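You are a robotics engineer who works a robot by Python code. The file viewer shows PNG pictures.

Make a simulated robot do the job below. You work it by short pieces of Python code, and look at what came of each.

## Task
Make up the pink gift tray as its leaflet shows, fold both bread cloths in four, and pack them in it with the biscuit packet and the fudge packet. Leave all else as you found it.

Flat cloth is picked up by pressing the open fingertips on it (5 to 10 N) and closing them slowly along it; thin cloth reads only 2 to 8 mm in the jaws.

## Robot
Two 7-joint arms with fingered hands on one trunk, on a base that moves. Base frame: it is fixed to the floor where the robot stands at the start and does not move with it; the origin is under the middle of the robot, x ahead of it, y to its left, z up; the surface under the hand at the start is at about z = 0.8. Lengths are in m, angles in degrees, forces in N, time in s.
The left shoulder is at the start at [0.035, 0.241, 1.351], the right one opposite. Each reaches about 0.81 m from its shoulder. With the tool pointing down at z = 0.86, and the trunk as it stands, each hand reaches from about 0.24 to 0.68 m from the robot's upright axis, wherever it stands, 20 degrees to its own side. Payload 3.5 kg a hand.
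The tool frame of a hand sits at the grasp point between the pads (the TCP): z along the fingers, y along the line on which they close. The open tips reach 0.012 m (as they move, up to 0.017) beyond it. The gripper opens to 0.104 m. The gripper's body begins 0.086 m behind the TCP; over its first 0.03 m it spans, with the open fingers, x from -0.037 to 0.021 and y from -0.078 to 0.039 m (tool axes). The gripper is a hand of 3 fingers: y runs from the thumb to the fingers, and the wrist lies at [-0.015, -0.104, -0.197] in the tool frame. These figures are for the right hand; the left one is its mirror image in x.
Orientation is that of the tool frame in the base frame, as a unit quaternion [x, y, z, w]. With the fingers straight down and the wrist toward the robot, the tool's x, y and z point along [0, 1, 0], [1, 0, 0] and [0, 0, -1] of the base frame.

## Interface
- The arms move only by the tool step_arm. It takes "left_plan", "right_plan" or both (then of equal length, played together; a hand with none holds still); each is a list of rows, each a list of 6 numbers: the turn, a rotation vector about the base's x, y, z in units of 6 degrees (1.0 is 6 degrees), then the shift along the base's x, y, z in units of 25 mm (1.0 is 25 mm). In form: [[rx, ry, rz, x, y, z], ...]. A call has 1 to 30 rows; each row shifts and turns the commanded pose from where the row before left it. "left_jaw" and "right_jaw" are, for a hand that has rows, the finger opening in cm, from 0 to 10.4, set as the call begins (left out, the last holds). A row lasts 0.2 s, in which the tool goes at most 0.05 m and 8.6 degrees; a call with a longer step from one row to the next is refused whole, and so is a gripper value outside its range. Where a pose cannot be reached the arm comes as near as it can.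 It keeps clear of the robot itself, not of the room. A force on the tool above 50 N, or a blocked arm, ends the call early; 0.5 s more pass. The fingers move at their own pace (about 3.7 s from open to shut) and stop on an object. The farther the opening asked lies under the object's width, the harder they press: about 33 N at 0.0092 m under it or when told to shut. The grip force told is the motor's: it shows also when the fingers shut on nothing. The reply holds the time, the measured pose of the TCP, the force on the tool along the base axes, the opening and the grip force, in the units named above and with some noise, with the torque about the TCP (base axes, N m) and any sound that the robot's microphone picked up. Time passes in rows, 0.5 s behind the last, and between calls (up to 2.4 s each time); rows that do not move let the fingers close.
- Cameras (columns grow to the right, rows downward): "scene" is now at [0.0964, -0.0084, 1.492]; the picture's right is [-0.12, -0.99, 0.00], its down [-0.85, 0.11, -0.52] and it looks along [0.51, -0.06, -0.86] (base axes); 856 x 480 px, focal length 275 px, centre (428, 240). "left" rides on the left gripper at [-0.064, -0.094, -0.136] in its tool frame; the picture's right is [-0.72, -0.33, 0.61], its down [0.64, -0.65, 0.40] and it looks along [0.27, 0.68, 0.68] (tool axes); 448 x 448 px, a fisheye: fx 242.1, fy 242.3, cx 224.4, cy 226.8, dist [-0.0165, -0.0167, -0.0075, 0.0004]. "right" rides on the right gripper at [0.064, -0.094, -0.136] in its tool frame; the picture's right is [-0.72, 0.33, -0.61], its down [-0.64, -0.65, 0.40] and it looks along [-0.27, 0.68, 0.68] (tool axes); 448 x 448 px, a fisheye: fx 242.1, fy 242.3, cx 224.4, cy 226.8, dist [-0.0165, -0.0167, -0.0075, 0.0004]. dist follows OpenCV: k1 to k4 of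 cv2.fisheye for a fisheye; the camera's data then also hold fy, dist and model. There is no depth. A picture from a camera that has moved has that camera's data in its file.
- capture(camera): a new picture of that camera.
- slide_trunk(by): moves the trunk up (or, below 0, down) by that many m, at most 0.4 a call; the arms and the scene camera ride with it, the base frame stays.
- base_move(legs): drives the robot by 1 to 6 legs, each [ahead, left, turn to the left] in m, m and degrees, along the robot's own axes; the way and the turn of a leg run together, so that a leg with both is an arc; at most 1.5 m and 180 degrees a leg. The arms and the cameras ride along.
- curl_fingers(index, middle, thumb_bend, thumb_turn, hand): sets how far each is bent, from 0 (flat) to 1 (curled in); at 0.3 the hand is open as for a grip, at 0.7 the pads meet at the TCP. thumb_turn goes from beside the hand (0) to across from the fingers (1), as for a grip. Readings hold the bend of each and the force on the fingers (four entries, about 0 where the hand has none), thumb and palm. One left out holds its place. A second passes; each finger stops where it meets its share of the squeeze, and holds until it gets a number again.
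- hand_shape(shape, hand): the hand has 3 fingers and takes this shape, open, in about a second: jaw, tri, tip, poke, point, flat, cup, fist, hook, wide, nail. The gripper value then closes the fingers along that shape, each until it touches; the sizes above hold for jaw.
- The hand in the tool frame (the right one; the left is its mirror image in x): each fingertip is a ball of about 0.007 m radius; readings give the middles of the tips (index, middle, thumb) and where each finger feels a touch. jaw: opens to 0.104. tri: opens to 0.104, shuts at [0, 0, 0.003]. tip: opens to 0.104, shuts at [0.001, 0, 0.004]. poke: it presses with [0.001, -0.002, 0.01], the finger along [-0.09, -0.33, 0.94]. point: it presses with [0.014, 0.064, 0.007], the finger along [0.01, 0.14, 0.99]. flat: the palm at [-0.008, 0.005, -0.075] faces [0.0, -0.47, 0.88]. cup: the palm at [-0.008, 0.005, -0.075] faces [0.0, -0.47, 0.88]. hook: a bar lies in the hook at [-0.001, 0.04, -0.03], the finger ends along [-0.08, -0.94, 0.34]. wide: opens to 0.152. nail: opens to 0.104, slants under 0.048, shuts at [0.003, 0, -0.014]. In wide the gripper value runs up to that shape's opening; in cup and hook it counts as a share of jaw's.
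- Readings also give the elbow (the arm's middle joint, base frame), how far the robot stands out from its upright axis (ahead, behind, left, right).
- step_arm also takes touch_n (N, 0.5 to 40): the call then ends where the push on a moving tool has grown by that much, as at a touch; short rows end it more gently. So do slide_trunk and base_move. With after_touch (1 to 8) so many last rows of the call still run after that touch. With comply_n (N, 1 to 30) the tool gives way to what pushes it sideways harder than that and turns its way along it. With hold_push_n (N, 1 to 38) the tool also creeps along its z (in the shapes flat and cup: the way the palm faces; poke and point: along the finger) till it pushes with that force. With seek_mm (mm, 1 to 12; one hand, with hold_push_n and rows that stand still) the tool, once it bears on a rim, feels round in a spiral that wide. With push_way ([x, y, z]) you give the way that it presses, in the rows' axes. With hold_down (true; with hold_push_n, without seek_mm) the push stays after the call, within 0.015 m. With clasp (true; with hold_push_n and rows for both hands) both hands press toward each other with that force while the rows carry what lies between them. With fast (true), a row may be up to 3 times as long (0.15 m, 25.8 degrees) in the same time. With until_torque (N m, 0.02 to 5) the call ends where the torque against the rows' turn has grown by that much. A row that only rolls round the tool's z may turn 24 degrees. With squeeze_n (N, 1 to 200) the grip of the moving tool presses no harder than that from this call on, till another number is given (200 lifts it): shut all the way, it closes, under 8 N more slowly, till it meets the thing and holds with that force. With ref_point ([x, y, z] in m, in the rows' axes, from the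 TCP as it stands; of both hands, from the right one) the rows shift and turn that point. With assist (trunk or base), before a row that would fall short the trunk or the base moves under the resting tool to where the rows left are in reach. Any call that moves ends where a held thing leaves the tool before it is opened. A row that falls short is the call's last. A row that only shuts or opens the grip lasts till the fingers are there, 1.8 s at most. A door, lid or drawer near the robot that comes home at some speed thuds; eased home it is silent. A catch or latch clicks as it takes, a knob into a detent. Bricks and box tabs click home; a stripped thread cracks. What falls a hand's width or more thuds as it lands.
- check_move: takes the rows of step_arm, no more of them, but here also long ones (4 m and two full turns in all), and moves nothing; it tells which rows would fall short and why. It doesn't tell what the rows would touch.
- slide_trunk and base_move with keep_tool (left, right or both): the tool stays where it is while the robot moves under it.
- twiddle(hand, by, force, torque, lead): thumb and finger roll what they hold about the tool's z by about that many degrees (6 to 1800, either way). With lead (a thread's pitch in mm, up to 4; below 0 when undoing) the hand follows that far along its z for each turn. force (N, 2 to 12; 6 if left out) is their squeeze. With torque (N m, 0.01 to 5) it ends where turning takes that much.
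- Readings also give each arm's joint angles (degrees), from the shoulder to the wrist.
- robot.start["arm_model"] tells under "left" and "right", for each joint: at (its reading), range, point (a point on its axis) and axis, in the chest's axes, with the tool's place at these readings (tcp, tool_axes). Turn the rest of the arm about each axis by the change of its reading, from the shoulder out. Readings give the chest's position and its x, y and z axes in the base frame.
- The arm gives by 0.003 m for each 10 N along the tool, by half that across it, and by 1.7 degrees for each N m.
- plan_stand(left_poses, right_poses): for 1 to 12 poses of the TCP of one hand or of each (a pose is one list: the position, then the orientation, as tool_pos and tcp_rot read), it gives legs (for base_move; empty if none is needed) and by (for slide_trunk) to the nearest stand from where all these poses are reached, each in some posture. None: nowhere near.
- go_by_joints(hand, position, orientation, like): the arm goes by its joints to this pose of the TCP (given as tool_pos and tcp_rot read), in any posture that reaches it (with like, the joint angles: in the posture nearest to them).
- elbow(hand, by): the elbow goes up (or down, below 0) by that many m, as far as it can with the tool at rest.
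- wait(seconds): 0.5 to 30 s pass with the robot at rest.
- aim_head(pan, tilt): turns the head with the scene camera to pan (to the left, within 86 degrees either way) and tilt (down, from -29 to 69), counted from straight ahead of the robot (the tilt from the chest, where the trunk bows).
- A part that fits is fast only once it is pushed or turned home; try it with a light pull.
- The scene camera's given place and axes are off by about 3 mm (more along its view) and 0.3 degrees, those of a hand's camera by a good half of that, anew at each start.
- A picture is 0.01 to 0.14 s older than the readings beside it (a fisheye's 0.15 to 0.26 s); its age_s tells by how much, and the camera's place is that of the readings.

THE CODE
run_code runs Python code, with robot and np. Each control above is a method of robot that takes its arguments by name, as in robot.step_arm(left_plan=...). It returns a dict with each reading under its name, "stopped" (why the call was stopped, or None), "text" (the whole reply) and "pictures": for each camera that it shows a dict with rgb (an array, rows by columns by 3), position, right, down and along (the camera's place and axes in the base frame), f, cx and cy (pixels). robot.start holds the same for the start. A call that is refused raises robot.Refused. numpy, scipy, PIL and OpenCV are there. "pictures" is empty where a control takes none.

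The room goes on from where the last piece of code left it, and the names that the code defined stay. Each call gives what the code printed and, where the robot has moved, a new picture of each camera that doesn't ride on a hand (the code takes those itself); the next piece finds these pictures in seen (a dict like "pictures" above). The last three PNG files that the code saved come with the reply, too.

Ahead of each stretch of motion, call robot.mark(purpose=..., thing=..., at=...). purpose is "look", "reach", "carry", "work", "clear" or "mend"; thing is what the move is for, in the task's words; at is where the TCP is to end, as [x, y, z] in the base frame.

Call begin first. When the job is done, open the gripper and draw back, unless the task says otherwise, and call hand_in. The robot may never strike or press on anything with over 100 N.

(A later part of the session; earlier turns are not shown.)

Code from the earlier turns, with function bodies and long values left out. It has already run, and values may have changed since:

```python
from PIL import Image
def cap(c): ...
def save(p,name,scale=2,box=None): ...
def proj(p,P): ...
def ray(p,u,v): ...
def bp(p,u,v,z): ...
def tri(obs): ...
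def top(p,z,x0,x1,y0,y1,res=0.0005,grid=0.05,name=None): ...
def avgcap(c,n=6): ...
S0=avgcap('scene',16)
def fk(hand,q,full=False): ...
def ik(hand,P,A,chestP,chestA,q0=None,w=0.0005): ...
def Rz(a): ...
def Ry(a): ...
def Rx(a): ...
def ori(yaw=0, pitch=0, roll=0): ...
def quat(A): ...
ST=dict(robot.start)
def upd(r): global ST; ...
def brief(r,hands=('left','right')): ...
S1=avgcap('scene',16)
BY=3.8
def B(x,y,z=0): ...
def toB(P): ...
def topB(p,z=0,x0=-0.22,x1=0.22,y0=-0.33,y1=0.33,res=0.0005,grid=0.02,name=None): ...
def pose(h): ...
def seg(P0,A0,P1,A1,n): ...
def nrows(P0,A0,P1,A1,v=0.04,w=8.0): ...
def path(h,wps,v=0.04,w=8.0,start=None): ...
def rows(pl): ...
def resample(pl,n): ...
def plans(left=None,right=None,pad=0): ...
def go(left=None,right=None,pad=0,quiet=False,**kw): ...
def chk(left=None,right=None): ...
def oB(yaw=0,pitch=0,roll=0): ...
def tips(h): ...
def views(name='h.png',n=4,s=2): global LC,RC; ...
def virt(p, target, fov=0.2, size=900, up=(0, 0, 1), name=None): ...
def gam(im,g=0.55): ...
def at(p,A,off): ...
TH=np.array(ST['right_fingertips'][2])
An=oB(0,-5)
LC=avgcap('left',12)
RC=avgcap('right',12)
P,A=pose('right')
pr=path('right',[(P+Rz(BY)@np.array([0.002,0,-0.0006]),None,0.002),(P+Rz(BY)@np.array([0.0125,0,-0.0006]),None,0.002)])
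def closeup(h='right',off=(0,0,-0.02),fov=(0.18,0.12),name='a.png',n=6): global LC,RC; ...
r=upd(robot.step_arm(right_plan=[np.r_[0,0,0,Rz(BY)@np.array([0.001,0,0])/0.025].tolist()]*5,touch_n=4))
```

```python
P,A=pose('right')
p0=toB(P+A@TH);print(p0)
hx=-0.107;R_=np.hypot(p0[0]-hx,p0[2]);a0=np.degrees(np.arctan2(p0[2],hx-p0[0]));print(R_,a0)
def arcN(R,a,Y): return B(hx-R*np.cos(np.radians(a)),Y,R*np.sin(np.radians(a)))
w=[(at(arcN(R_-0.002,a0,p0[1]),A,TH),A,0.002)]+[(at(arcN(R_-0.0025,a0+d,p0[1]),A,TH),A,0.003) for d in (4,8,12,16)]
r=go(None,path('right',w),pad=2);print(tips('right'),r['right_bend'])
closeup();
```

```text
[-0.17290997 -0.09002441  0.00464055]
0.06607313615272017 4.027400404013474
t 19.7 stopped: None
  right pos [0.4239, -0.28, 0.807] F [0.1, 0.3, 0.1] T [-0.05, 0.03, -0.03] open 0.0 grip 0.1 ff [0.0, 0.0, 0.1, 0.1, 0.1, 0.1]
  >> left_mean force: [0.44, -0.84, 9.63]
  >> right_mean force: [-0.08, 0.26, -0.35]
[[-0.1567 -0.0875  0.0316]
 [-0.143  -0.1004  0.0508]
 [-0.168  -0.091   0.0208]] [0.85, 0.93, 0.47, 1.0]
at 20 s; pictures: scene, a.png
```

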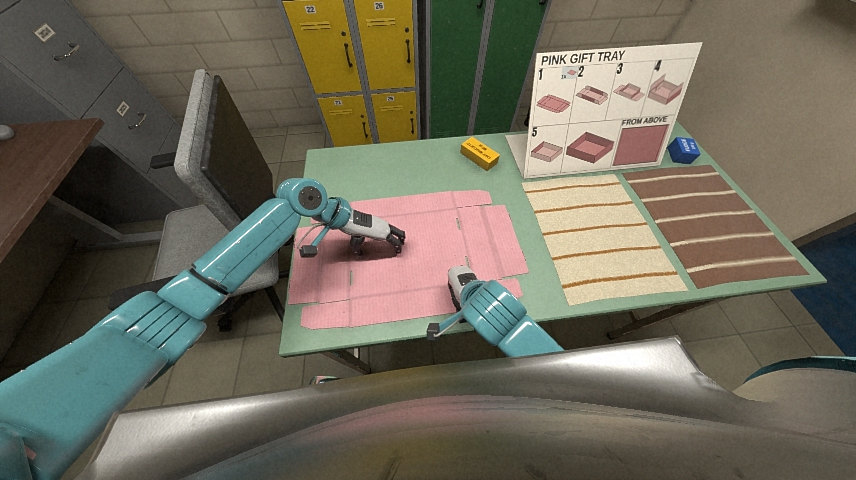

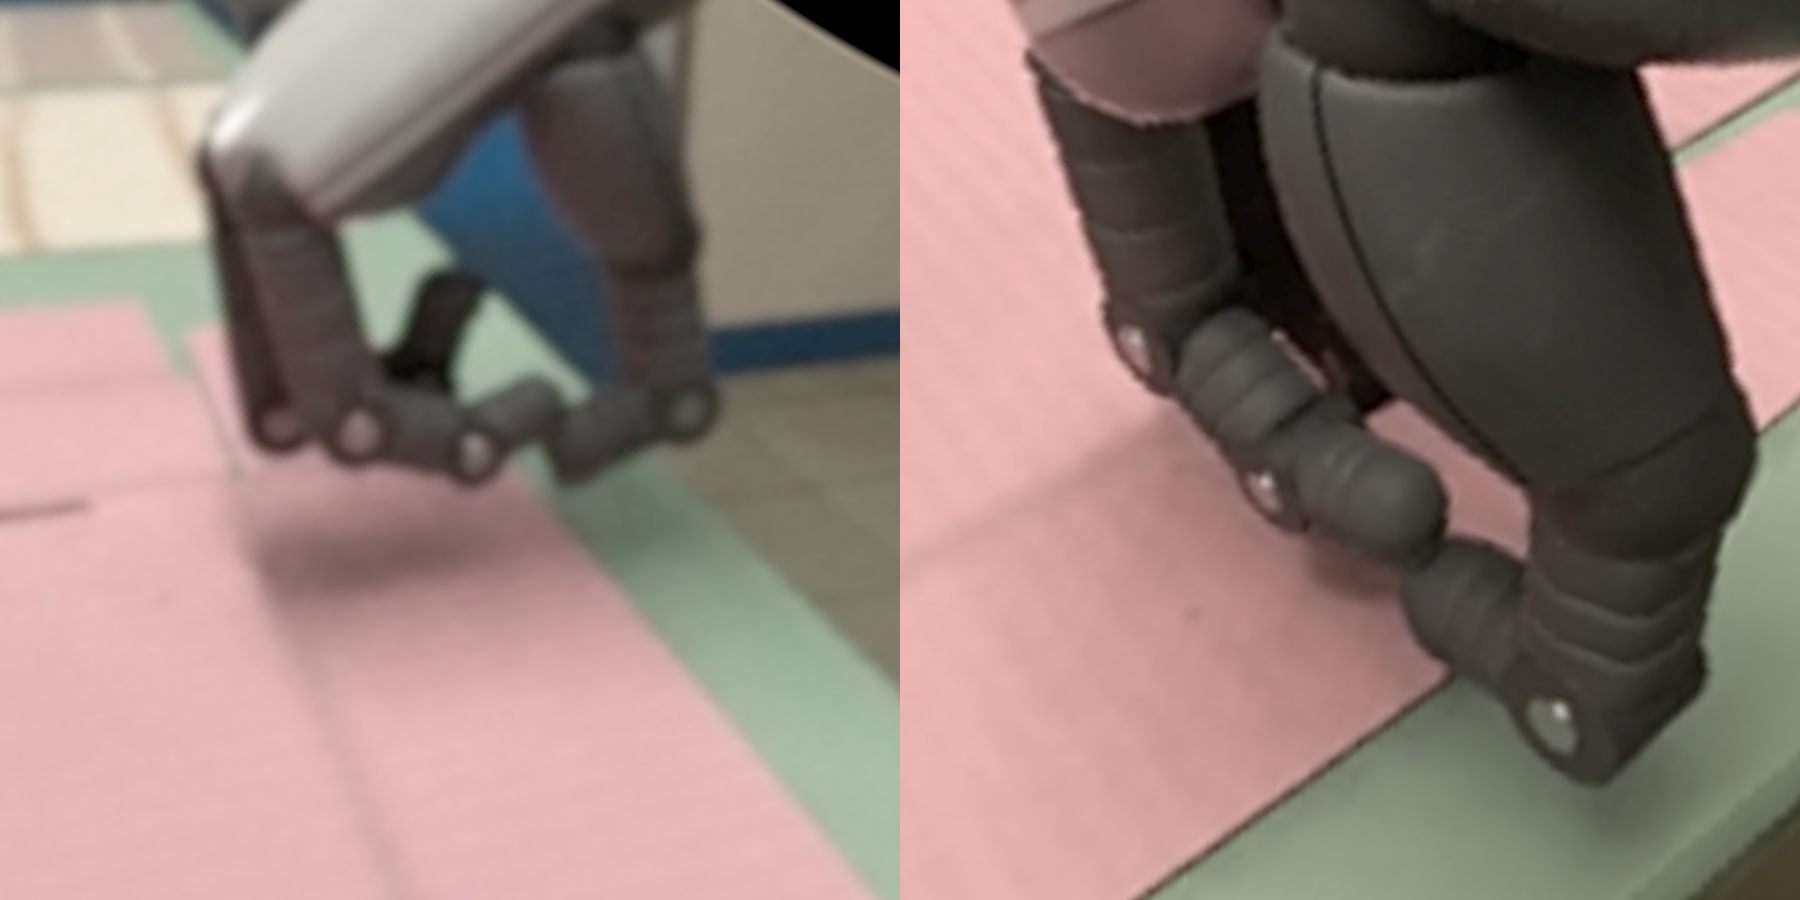

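```python
topB(RC,name='a.png');topB(LC,name='b.png');S3=avgcap('scene',6);topB(S3,name='c.png');
```

```text
at 20 s; pictures: a.png, b.png, c.png
```

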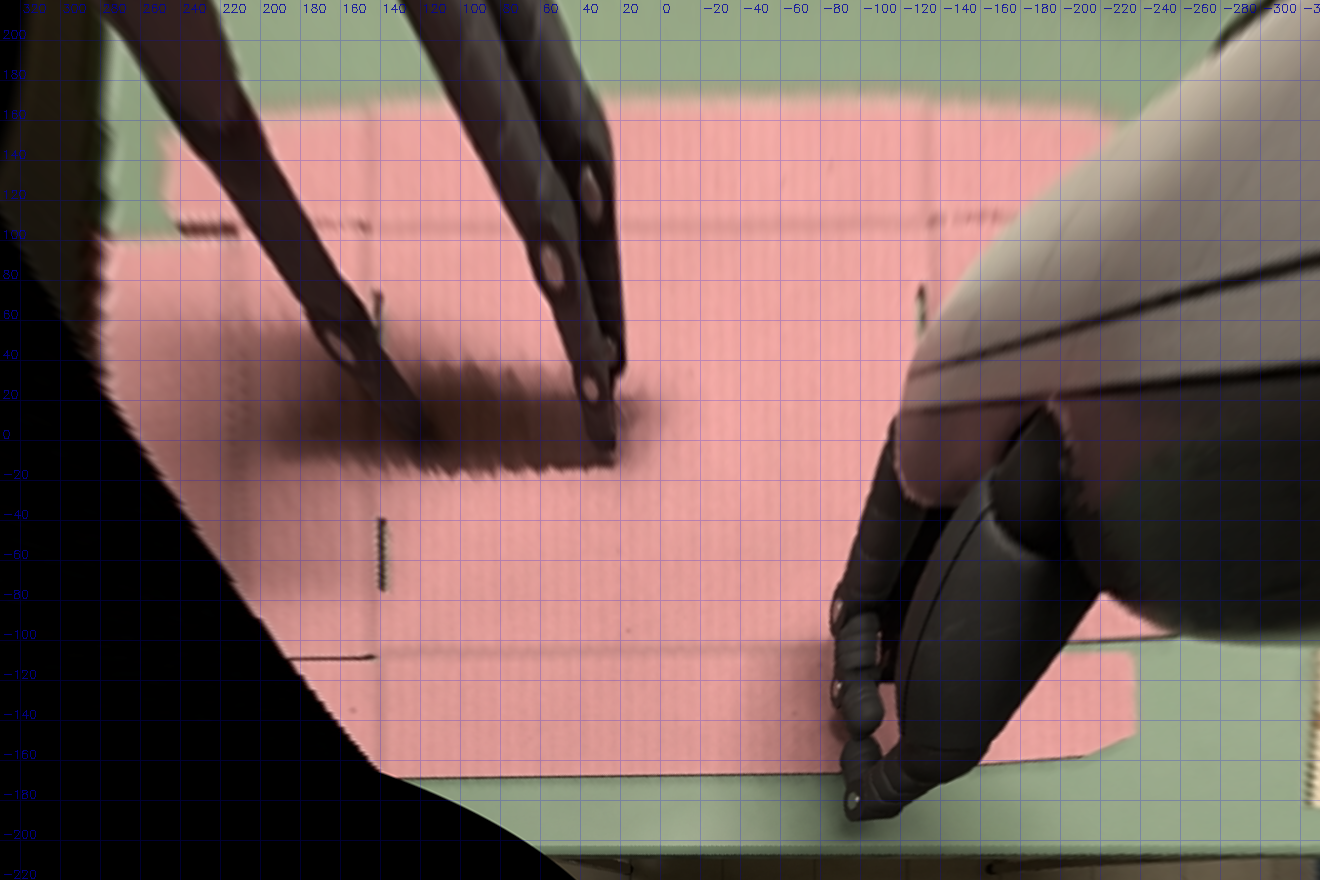

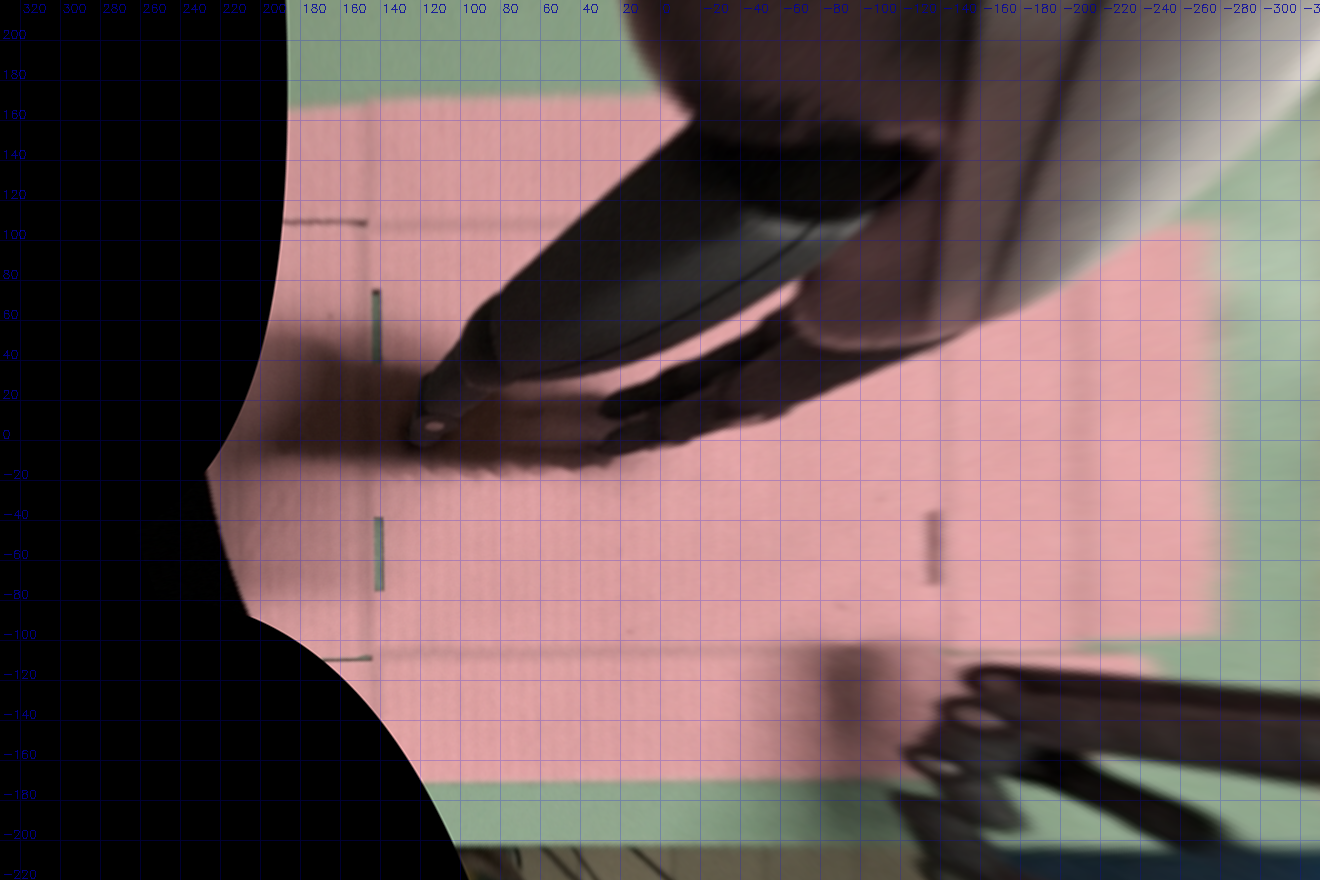

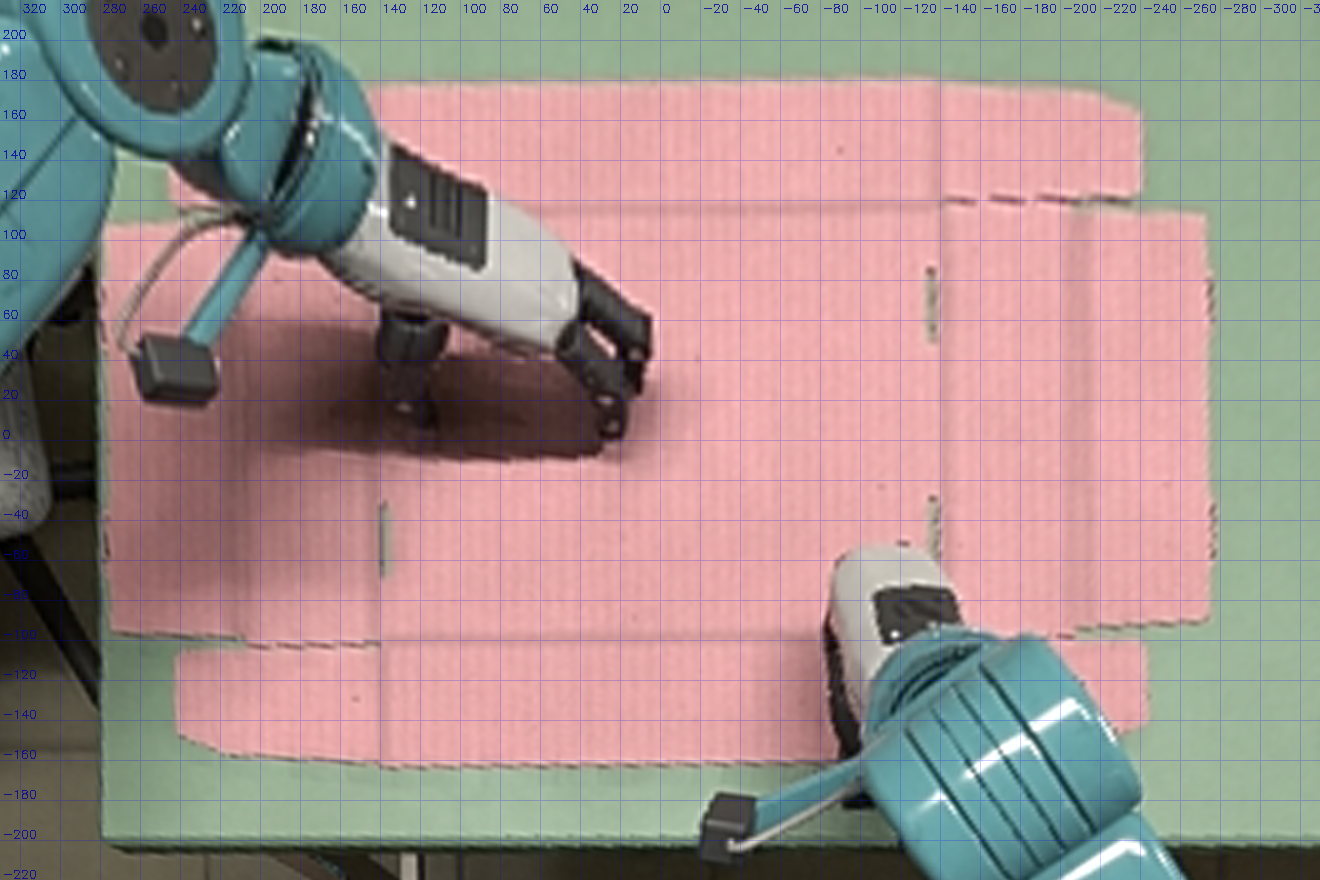

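```python
for yaw,pit in [(0,10),(20,10),(30,12),(35,15)]:
    A1=oB(yaw,pit)
    pr=path('right',[(at(B(-0.182,-0.09,0.012),A1,TH),A1,0.01),(at(B(-0.182,-0.09,-0.013),A1,TH),A1,0.01),(at(B(-0.158,-0.09,-0.013),A1,TH),A1,0.01),(at(B(-0.145,-0.09,0.04),A1,TH),A1,0.01),(at(B(-0.08,-0.09,0.05),A1,TH),A1,0.01)])
    print(yaw,pit,robot.check_move(**plans(None,pr))['text'].split('\n')[0])
save(S0,'a.png',3,(180,60,420,340));save(S1,'b.png',3,(90,50,330,340))
```

```text
0 10 every row is in reach
20 10 every row is in reach
30 12 every row is in reach
35 15 every row is in reach
at 20 s; pictures: scene, a.png, b.png
```

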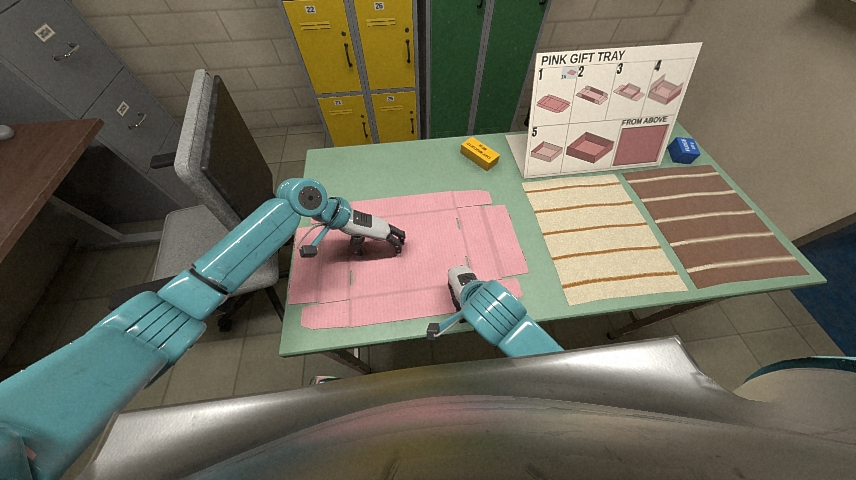

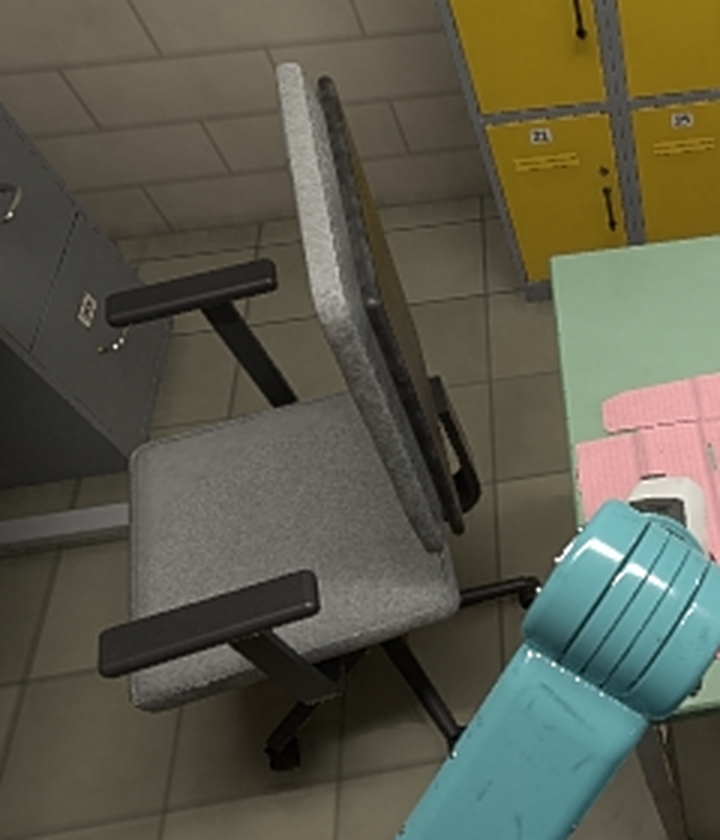

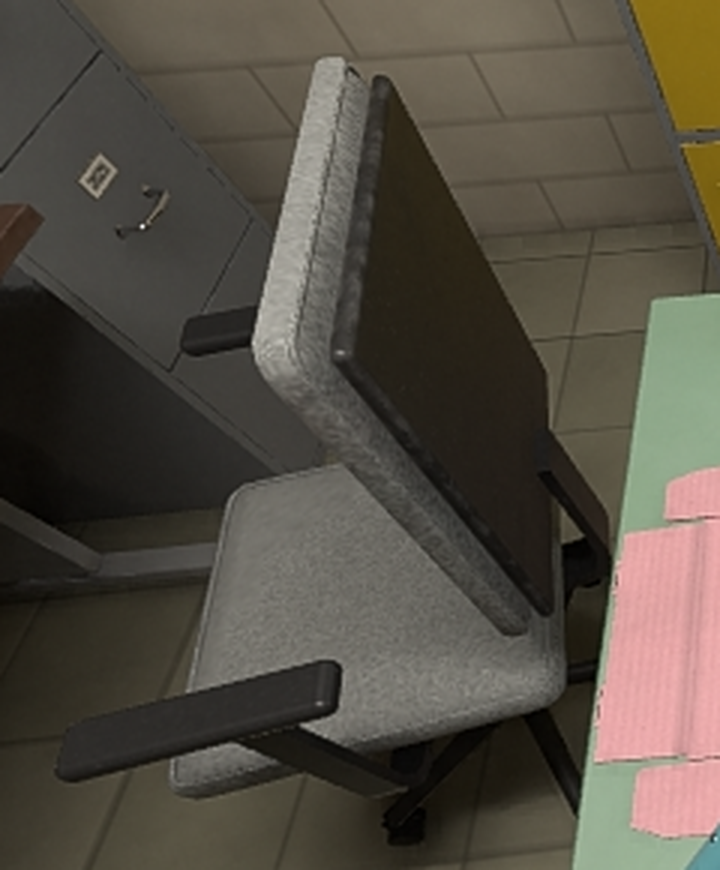

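```python
for a,b in [((304,161),(203.7,168)),((180+326/3,60+80/3),(90+380/3,50+78/3)),((180+310/3,60+580/3),(90+330/3,50+668/3))]:
    print(tri([(S0,*a),(S1,*b)]))
robot.mark(purpose='carry',thing='pink gift tray: draw the blank over the table edge',at=(pose('left')[0]+Rz(3.7)@np.array([-0.15,0,0])).tolist())
r=upd(robot.base_move(legs=[[-0.15,0,0]],touch_n=18));brief(r);print(r['robot x, y, heading'])
views()
```

```text
(array([0.71916994, 0.26175735, 0.95207184]), [0.00033001128160312657, 0.00033001128160316126])
(array([1.08617072, 0.3493405 , 0.95925057]), [0.0004971072744671438, 0.0004971072744671619])
(array([0.6059367 , 0.42977932, 0.66175507]), [0.0019445556077133345, 0.0019445556077131556])
t 23.4 stopped: None
  left pos [0.4043, -0.1143, 0.8137] F [2.5, -0.2, 8.9] T [-0.01, -0.09, 0.05] open 0.0786 grip 1.0 ff [1.1, 4.3, 0.0, 0.0, 3.4, 0.0]
  right pos [0.2703, -0.289, 0.8069] F [-0.2, 0.1, 0.0] T [-0.01, 0.0, 0.0] open 0.0 grip 0.0 ff [0.1, 0.0, 0.0, 0.0, 0.0, 0.0]
[-0.0394, -0.2143, 3.8]
at 23 s; pictures: scene, h.png
```

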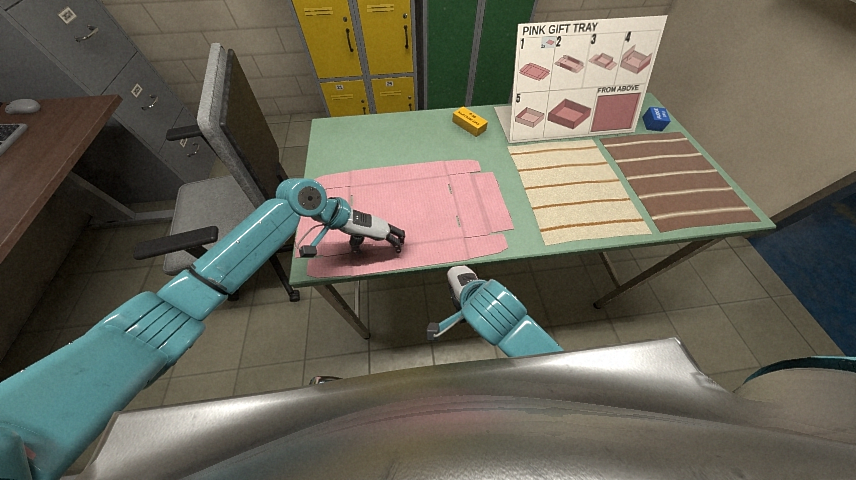

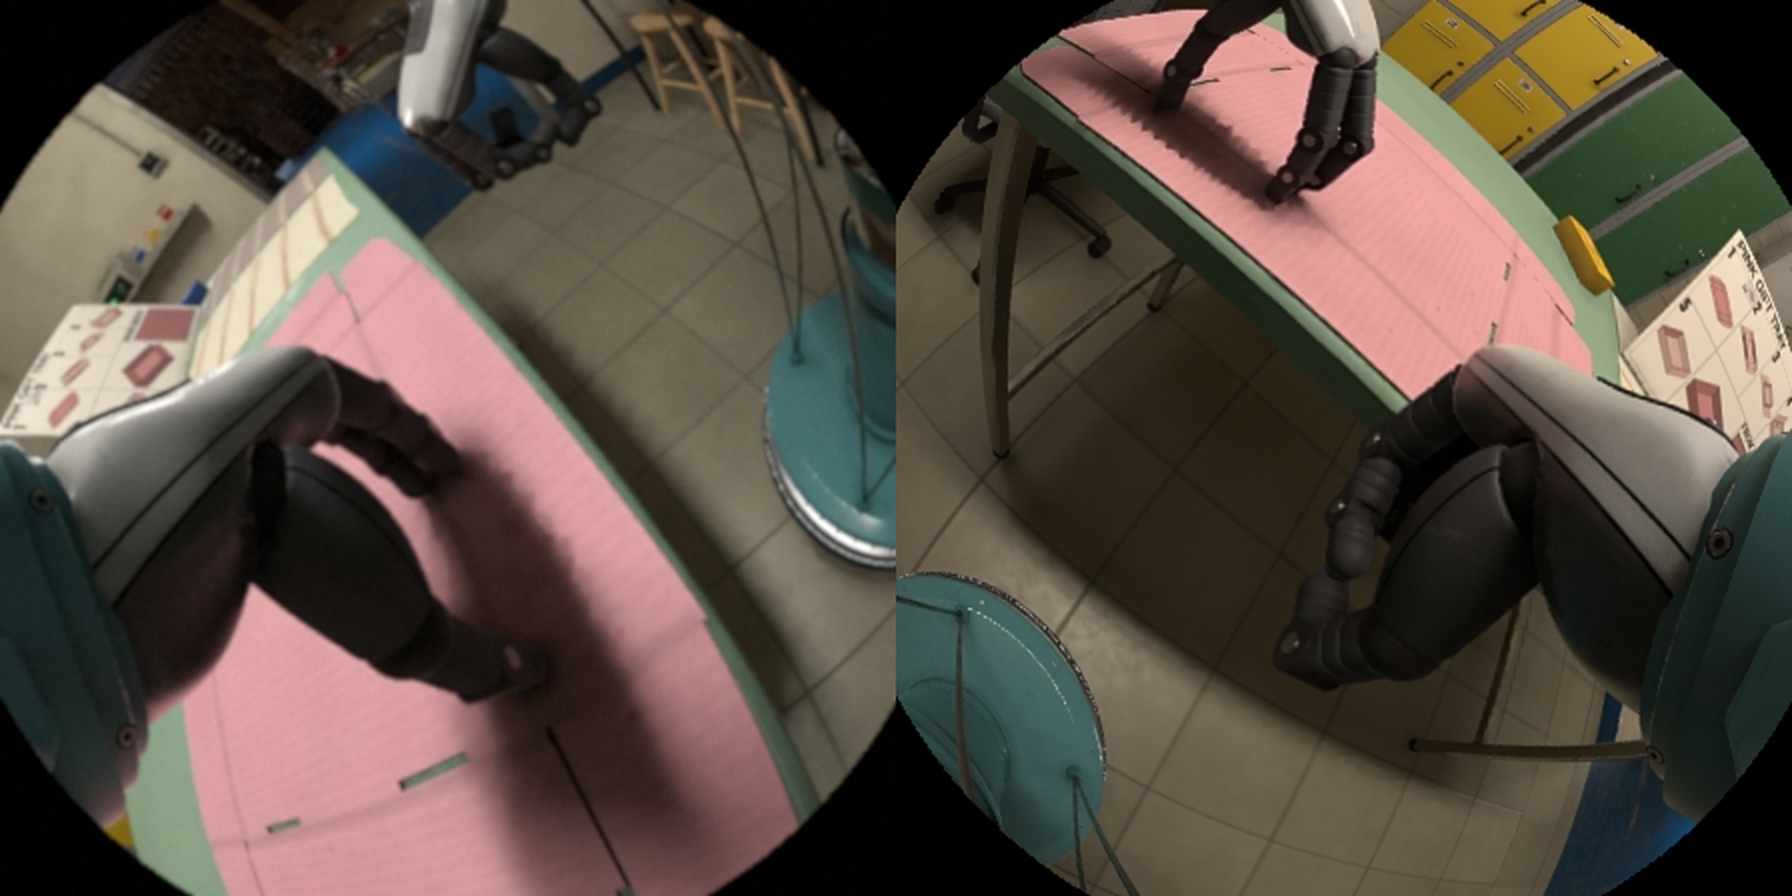

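```python
LC=avgcap('left',10);RC=avgcap('right',10);S4=avgcap('scene',10)
topB(LC,name='a.png',x0=-0.26,x1=0.18);topB(S4,name='b.png',x0=-0.26,x1=0.18)
q=virt(RC,B(-0.2,0.05,0),0.3,size=1200,name='c.png')
print(tips('left'))
```

```text
[[-0.1576  0.0282  0.0072]
 [-0.1396  0.0296  0.0084]
 [-0.1506  0.1235  0.0079]]
at 23 s; pictures: a.png, b.png, c.png
```

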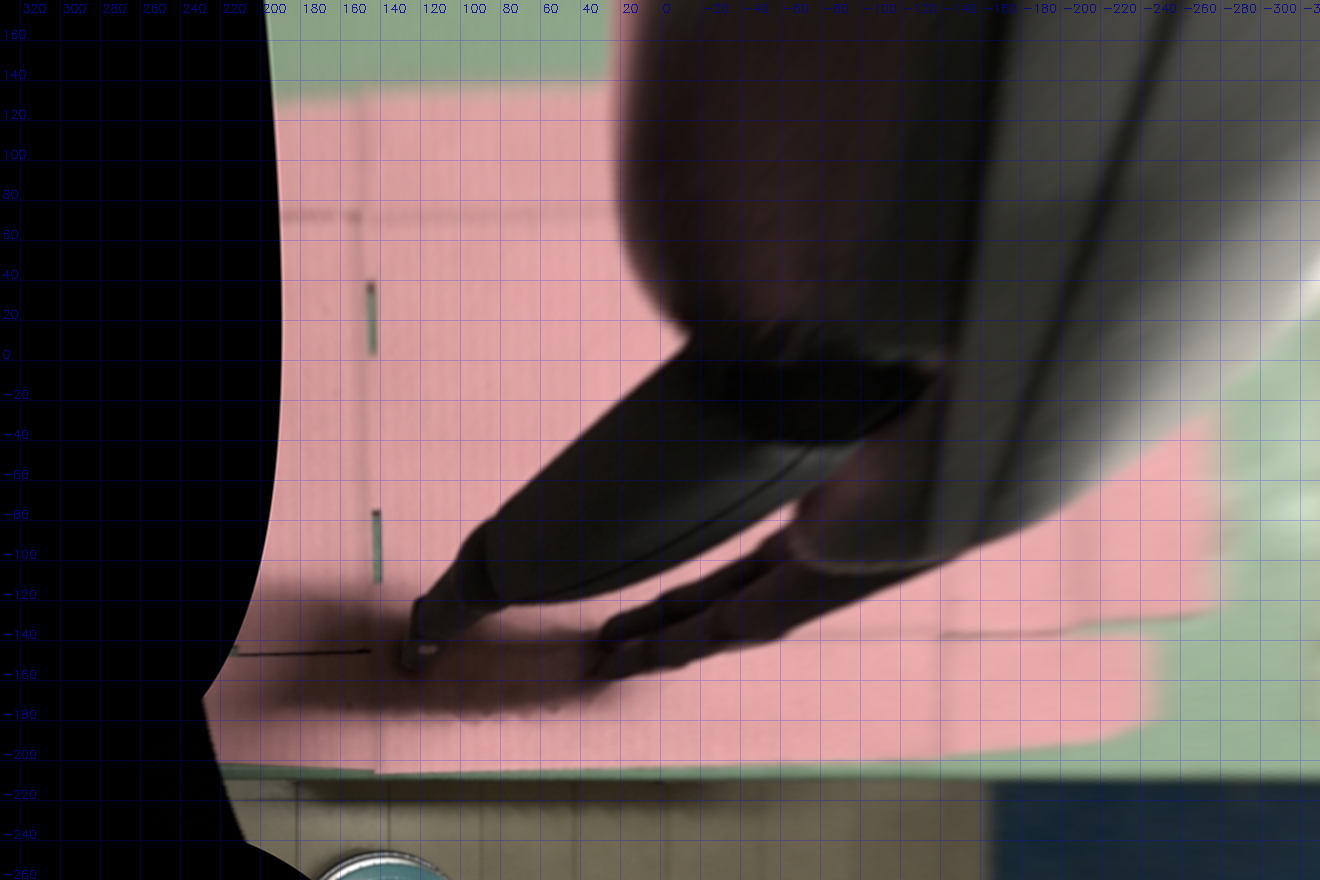

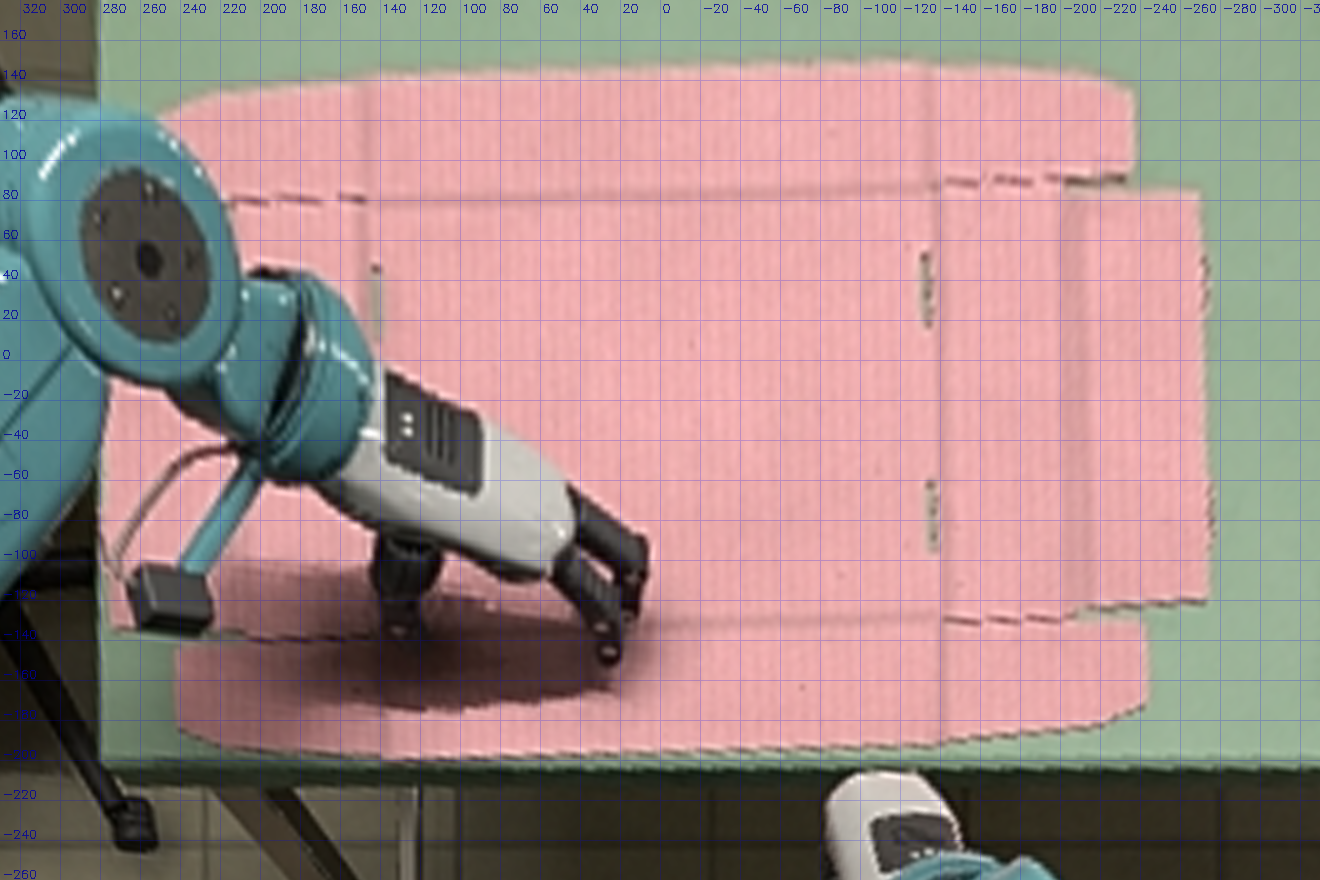

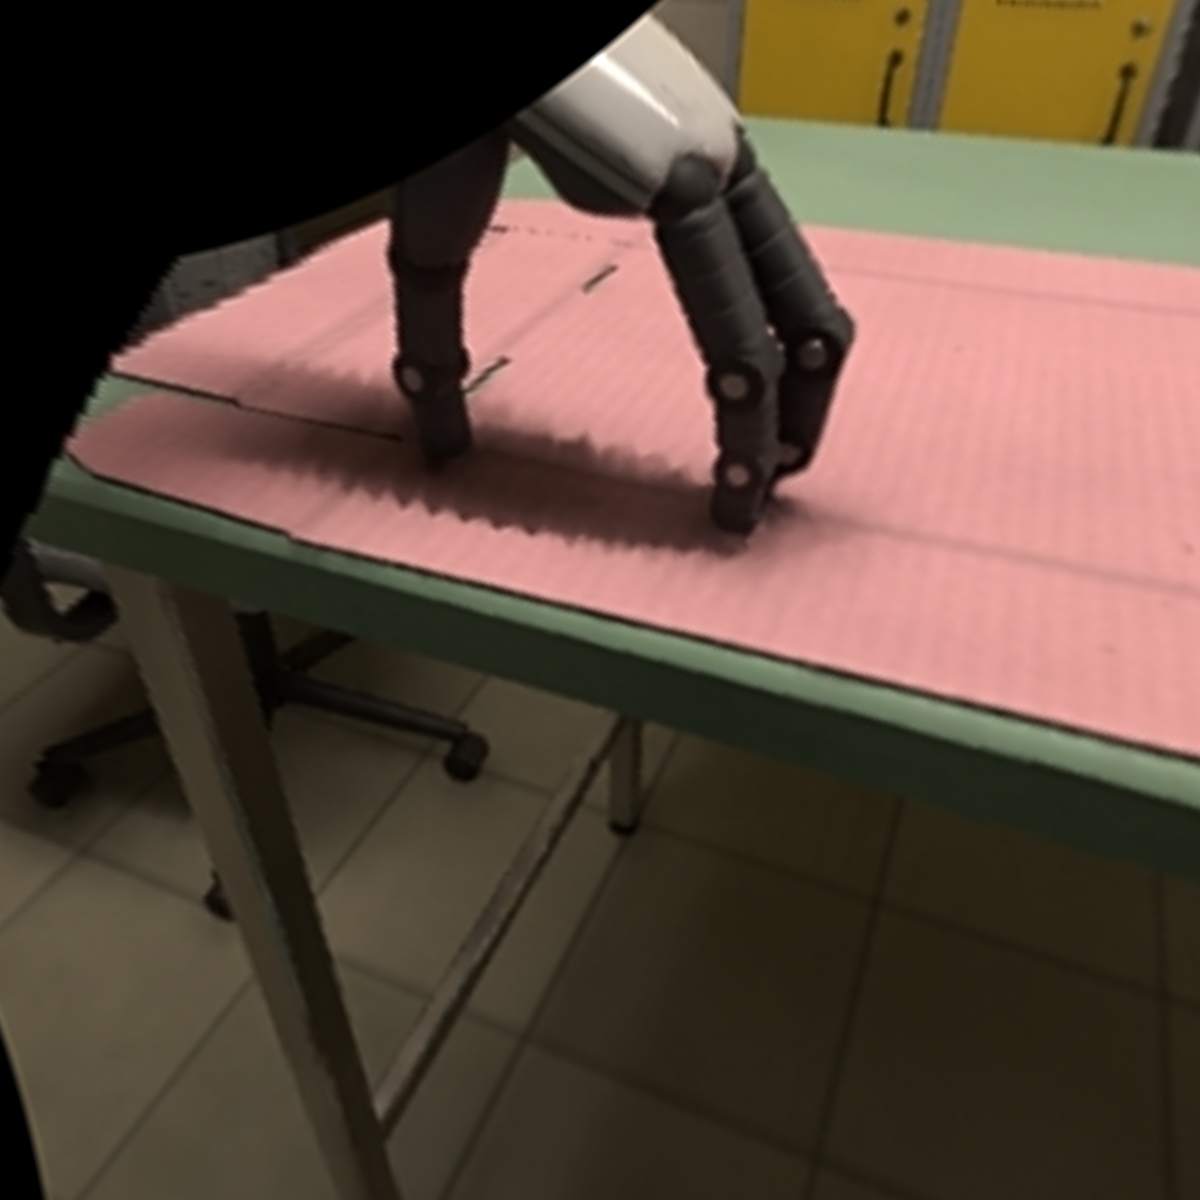

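```python
robot.mark(purpose='mend',thing='pink gift tray: draw the blank over the table edge',at=B(-0.033,0.11,0.0).tolist())
Af=oB(-75,-5)
FT=np.array([0,0.106,-0.019])
pl=path('left',[(B(-0.13,0.085,0.035),oB(-87),0.02),(at(B(-0.033,0.005,0.035),Af,FT),Af)])
print(robot.check_move(**plans(pl))['text'])
pl=path('left',[(B(-0.14,0.08,0.035),oB(-88),0.02),(B(-0.07,0.095,0.04),Af)])
go(pl)
r=upd(robot.hand_shape(shape='flat',hand='left'));print(r['left_fingertips'],r['left_bend']);print(tips('left'))
closeup('left',(0,0.05,-0.04),(0.25,0.25));
```

```text
every row is in reach
left fingertips at the last pose, as now bent (base frame): [[0.503, -0.121, 0.82], [0.52, -0.114, 0.821], [0.48, -0.029, 0.829]]
t 24.7 stopped: None
  left pos [0.4852, -0.089, 0.843] F [-0.2, -0.2, 0.2] T [0.03, -0.05, 0.0] open 0.0803 grip 0.1 ff [0.1, 0.0, 0.0, 0.1, 0.0, 0.0]
[[-0.0104, 0.0957, -0.0225], [0.0108, 0.0993, -0.0135], [-0.0489, 0.0516, -0.0453]] [0.01, 0.05, 0.32, 0.08]
[[-0.0545 -0.0016  0.0543]
 [-0.0333  0.0011  0.0449]
 [-0.1025  0.0292  0.0808]]
at 26 s; pictures: scene, a.png
```

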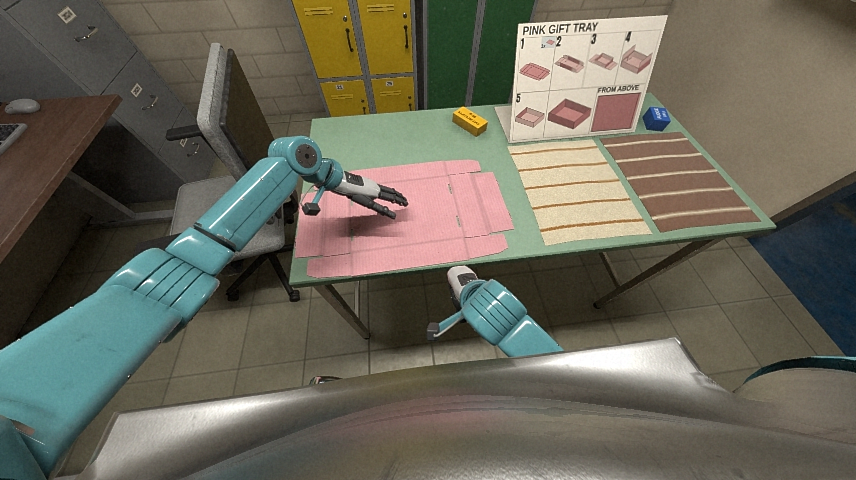

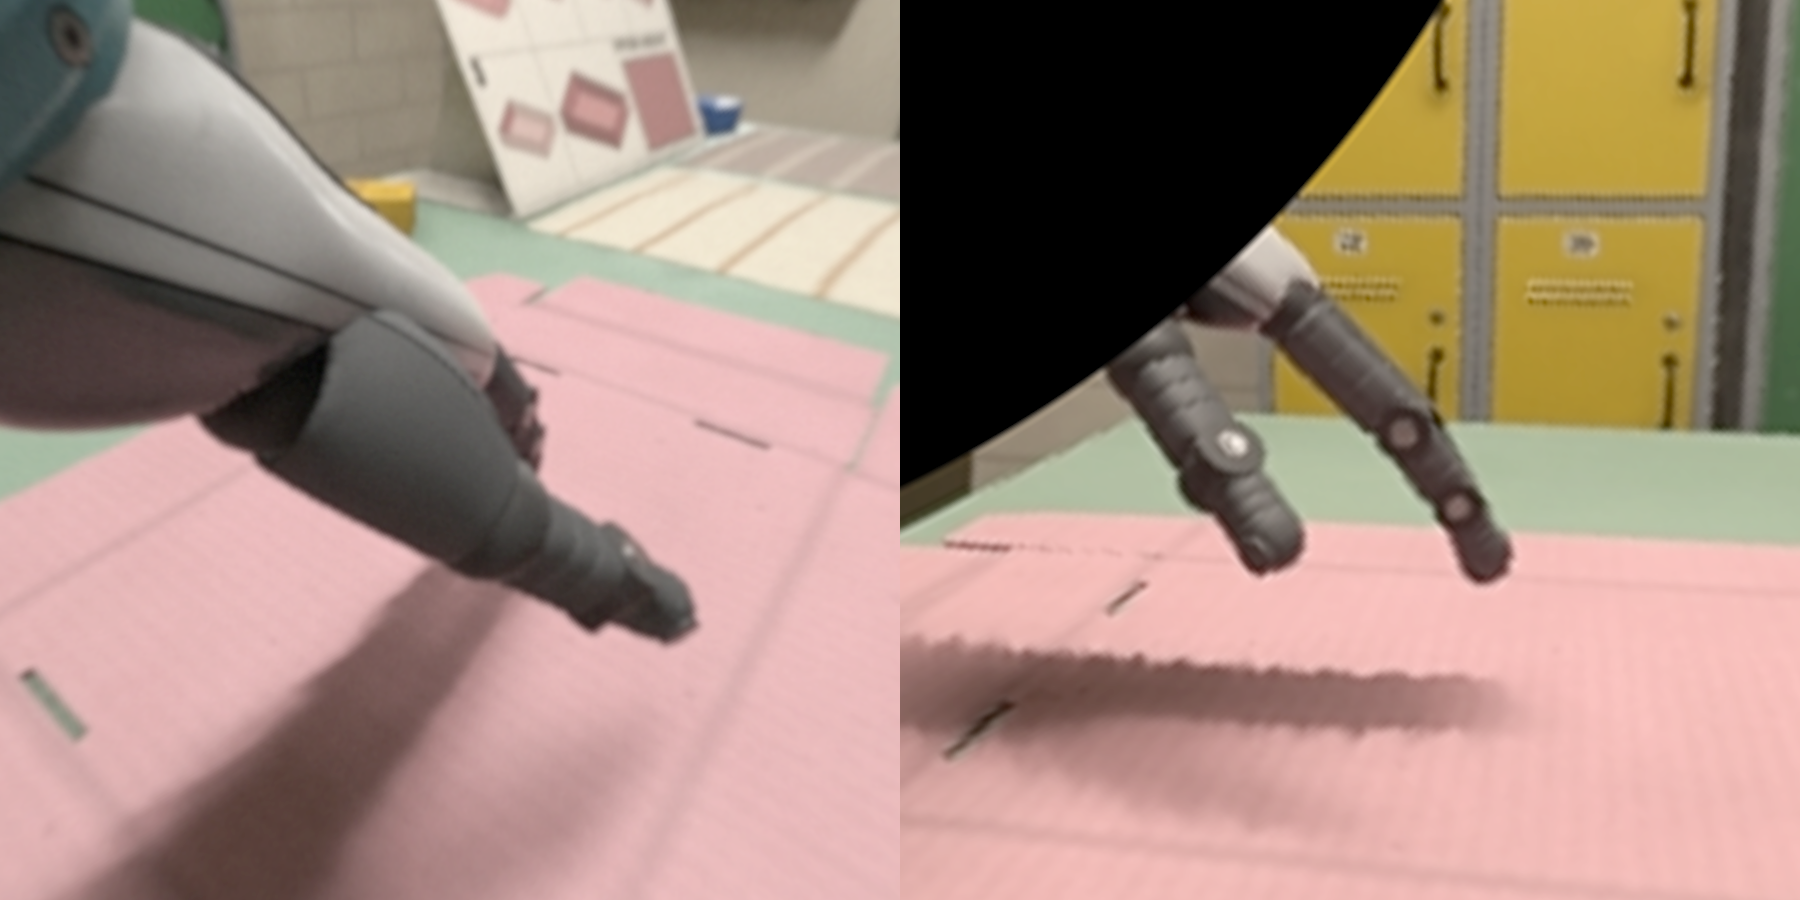

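```python
FM=np.array(ST['left_fingertips'][1])
Af=oB(-80,8)
pl=path('left',[(at(B(-0.033,0.002,0.012),Af,FM),Af,0.012)])
go(pl,quiet=True)
r=upd(robot.step_arm(left_plan=[[0]*6]*2,hold_push_n=4,push_way=[0,0,-1]));brief(r,['left']);print(tips('left'))
def stepsB(d,n): return [np.r_[0,0,0,Rz(BY)@np.array(d,float)/n/0.025].tolist()]*n
r=upd(robot.step_arm(left_plan=stepsB([-0.03,0,0],4),hold_push_n=4,push_way=[0,0,-1]));brief(r,['left']);print(tips('left'))
S5=avgcap('scene',4);topB(S5,name='b.png',x0=-0.3,x1=0.18);
```

```text
t 27.8 stopped: None
  left pos [0.4941, -0.0886, 0.7851] F [0.3, -0.5, 0.4] T [0.08, 0.05, -0.02] open 0.096 grip 0.0 ff [0.0, 0.0, 0.0, 0.0, 0.0, 0.0]
  >> left_mean force: [0.2, -0.24, 0.16]
  >> right_mean force: [-0.02, -0.01, 0.12]
[[-0.0551  0.0031  0.0199]
 [-0.0322 -0.0048  0.0148]
 [-0.0918  0.0381  0.0361]]
t 29.0 stopped: None
  left pos [0.4641, -0.0906, 0.7779] F [1.1, -0.3, -0.4] T [0.02, 0.16, -0.09] open 0.096 grip 0.0 ff [0.1, 0.1, 0.1, 0.1, 0.0, 0.0]
[[-0.0852  0.0031  0.0127]
 [-0.0623 -0.0048  0.0076]
 [-0.1218  0.0381  0.0289]]
at 29 s; pictures: scene, b.png
```

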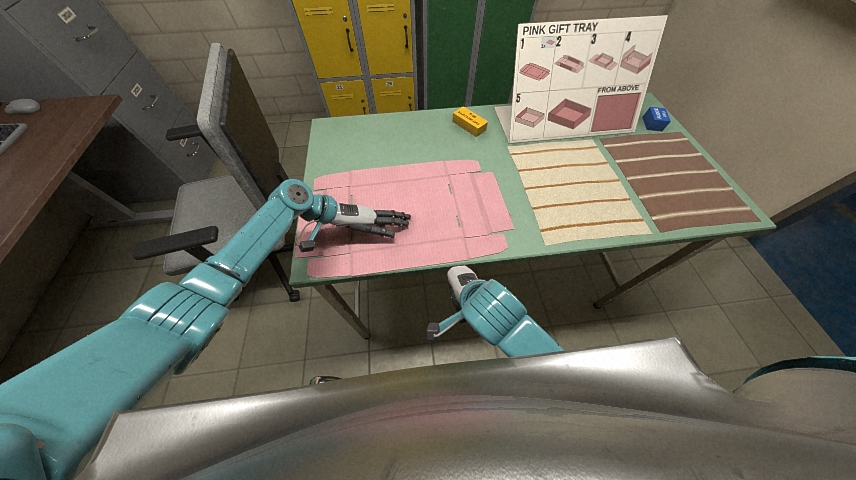

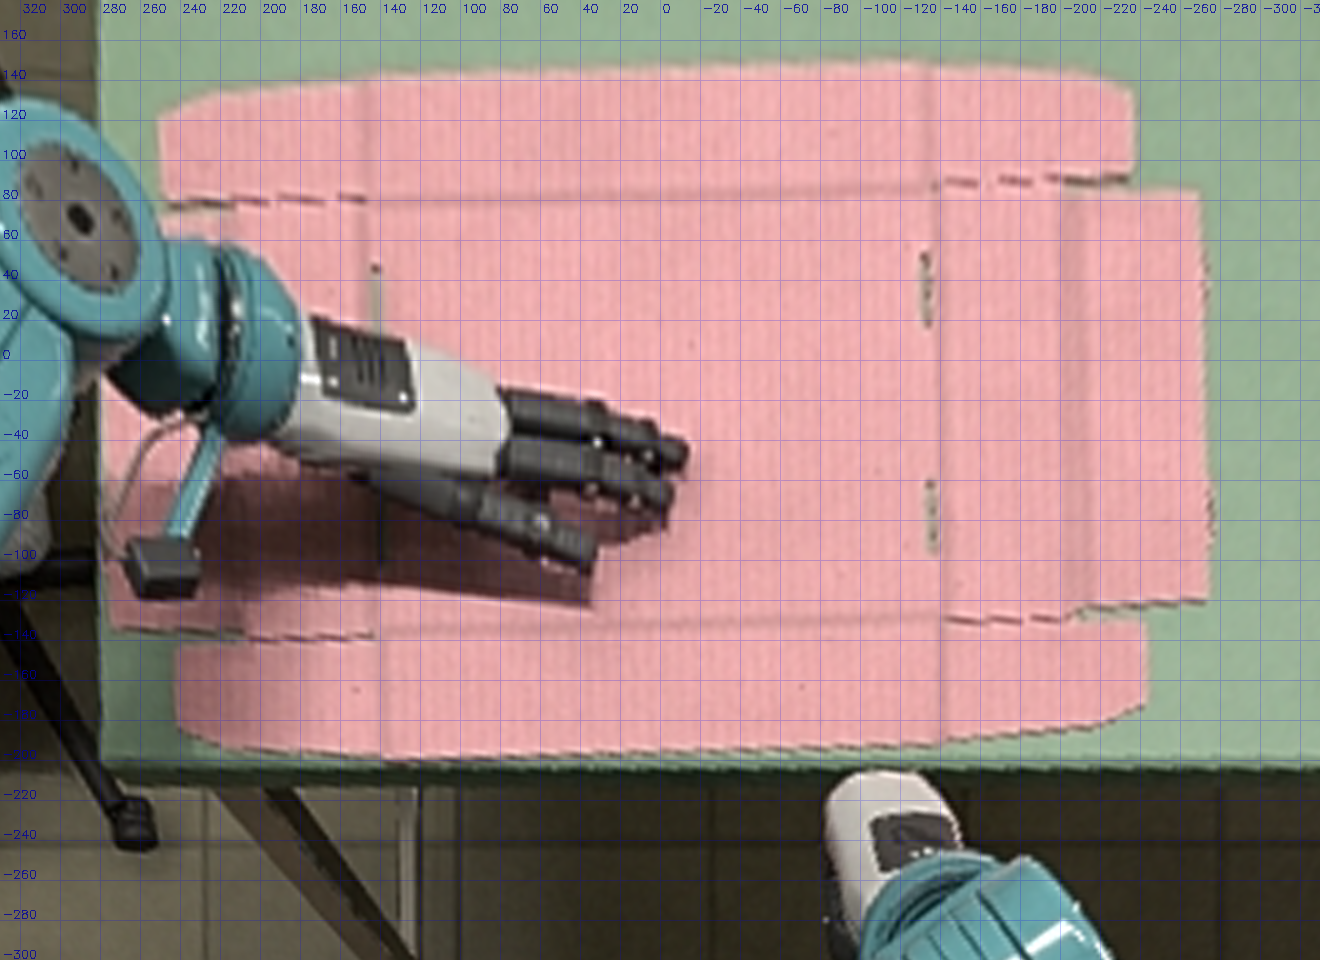

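```python
r=upd(robot.step_arm(left_plan=[[0]*6]*4,hold_push_n=5,push_way=[0,0,-1],hold_down=True));brief(r,['left']);print(tips('left'))
if r['left_contact_force'][2]>2.5:
    r=upd(robot.step_arm(left_plan=stepsB([-0.03,0,0],4),hold_push_n=5,push_way=[0,0,-1],hold_down=True));brief(r,['left']);print(tips('left'))
S5=avgcap('scene',4);topB(S5,name='b.png',x0=-0.3,x1=0.18);
```

```text
t 30.0 stopped: None
  left pos [0.4645, -0.0903, 0.7719] F [-0.4, 0.3, 2.0] T [-0.22, -0.09, 0.02] open 0.096 grip 0.0 ff [0.0, 2.3, 0.0, 0.1, 0.1, 0.0]
  >> left_mean force: [0.36, 0.05, 0.71]
  >> right_mean force: [-0.01, 0.04, 0.06]
[[-0.0849  0.0037  0.0074]
 [-0.0615 -0.004   0.0051]
 [-0.1216  0.0387  0.0232]]
at 30 s; pictures: scene, b.png
```

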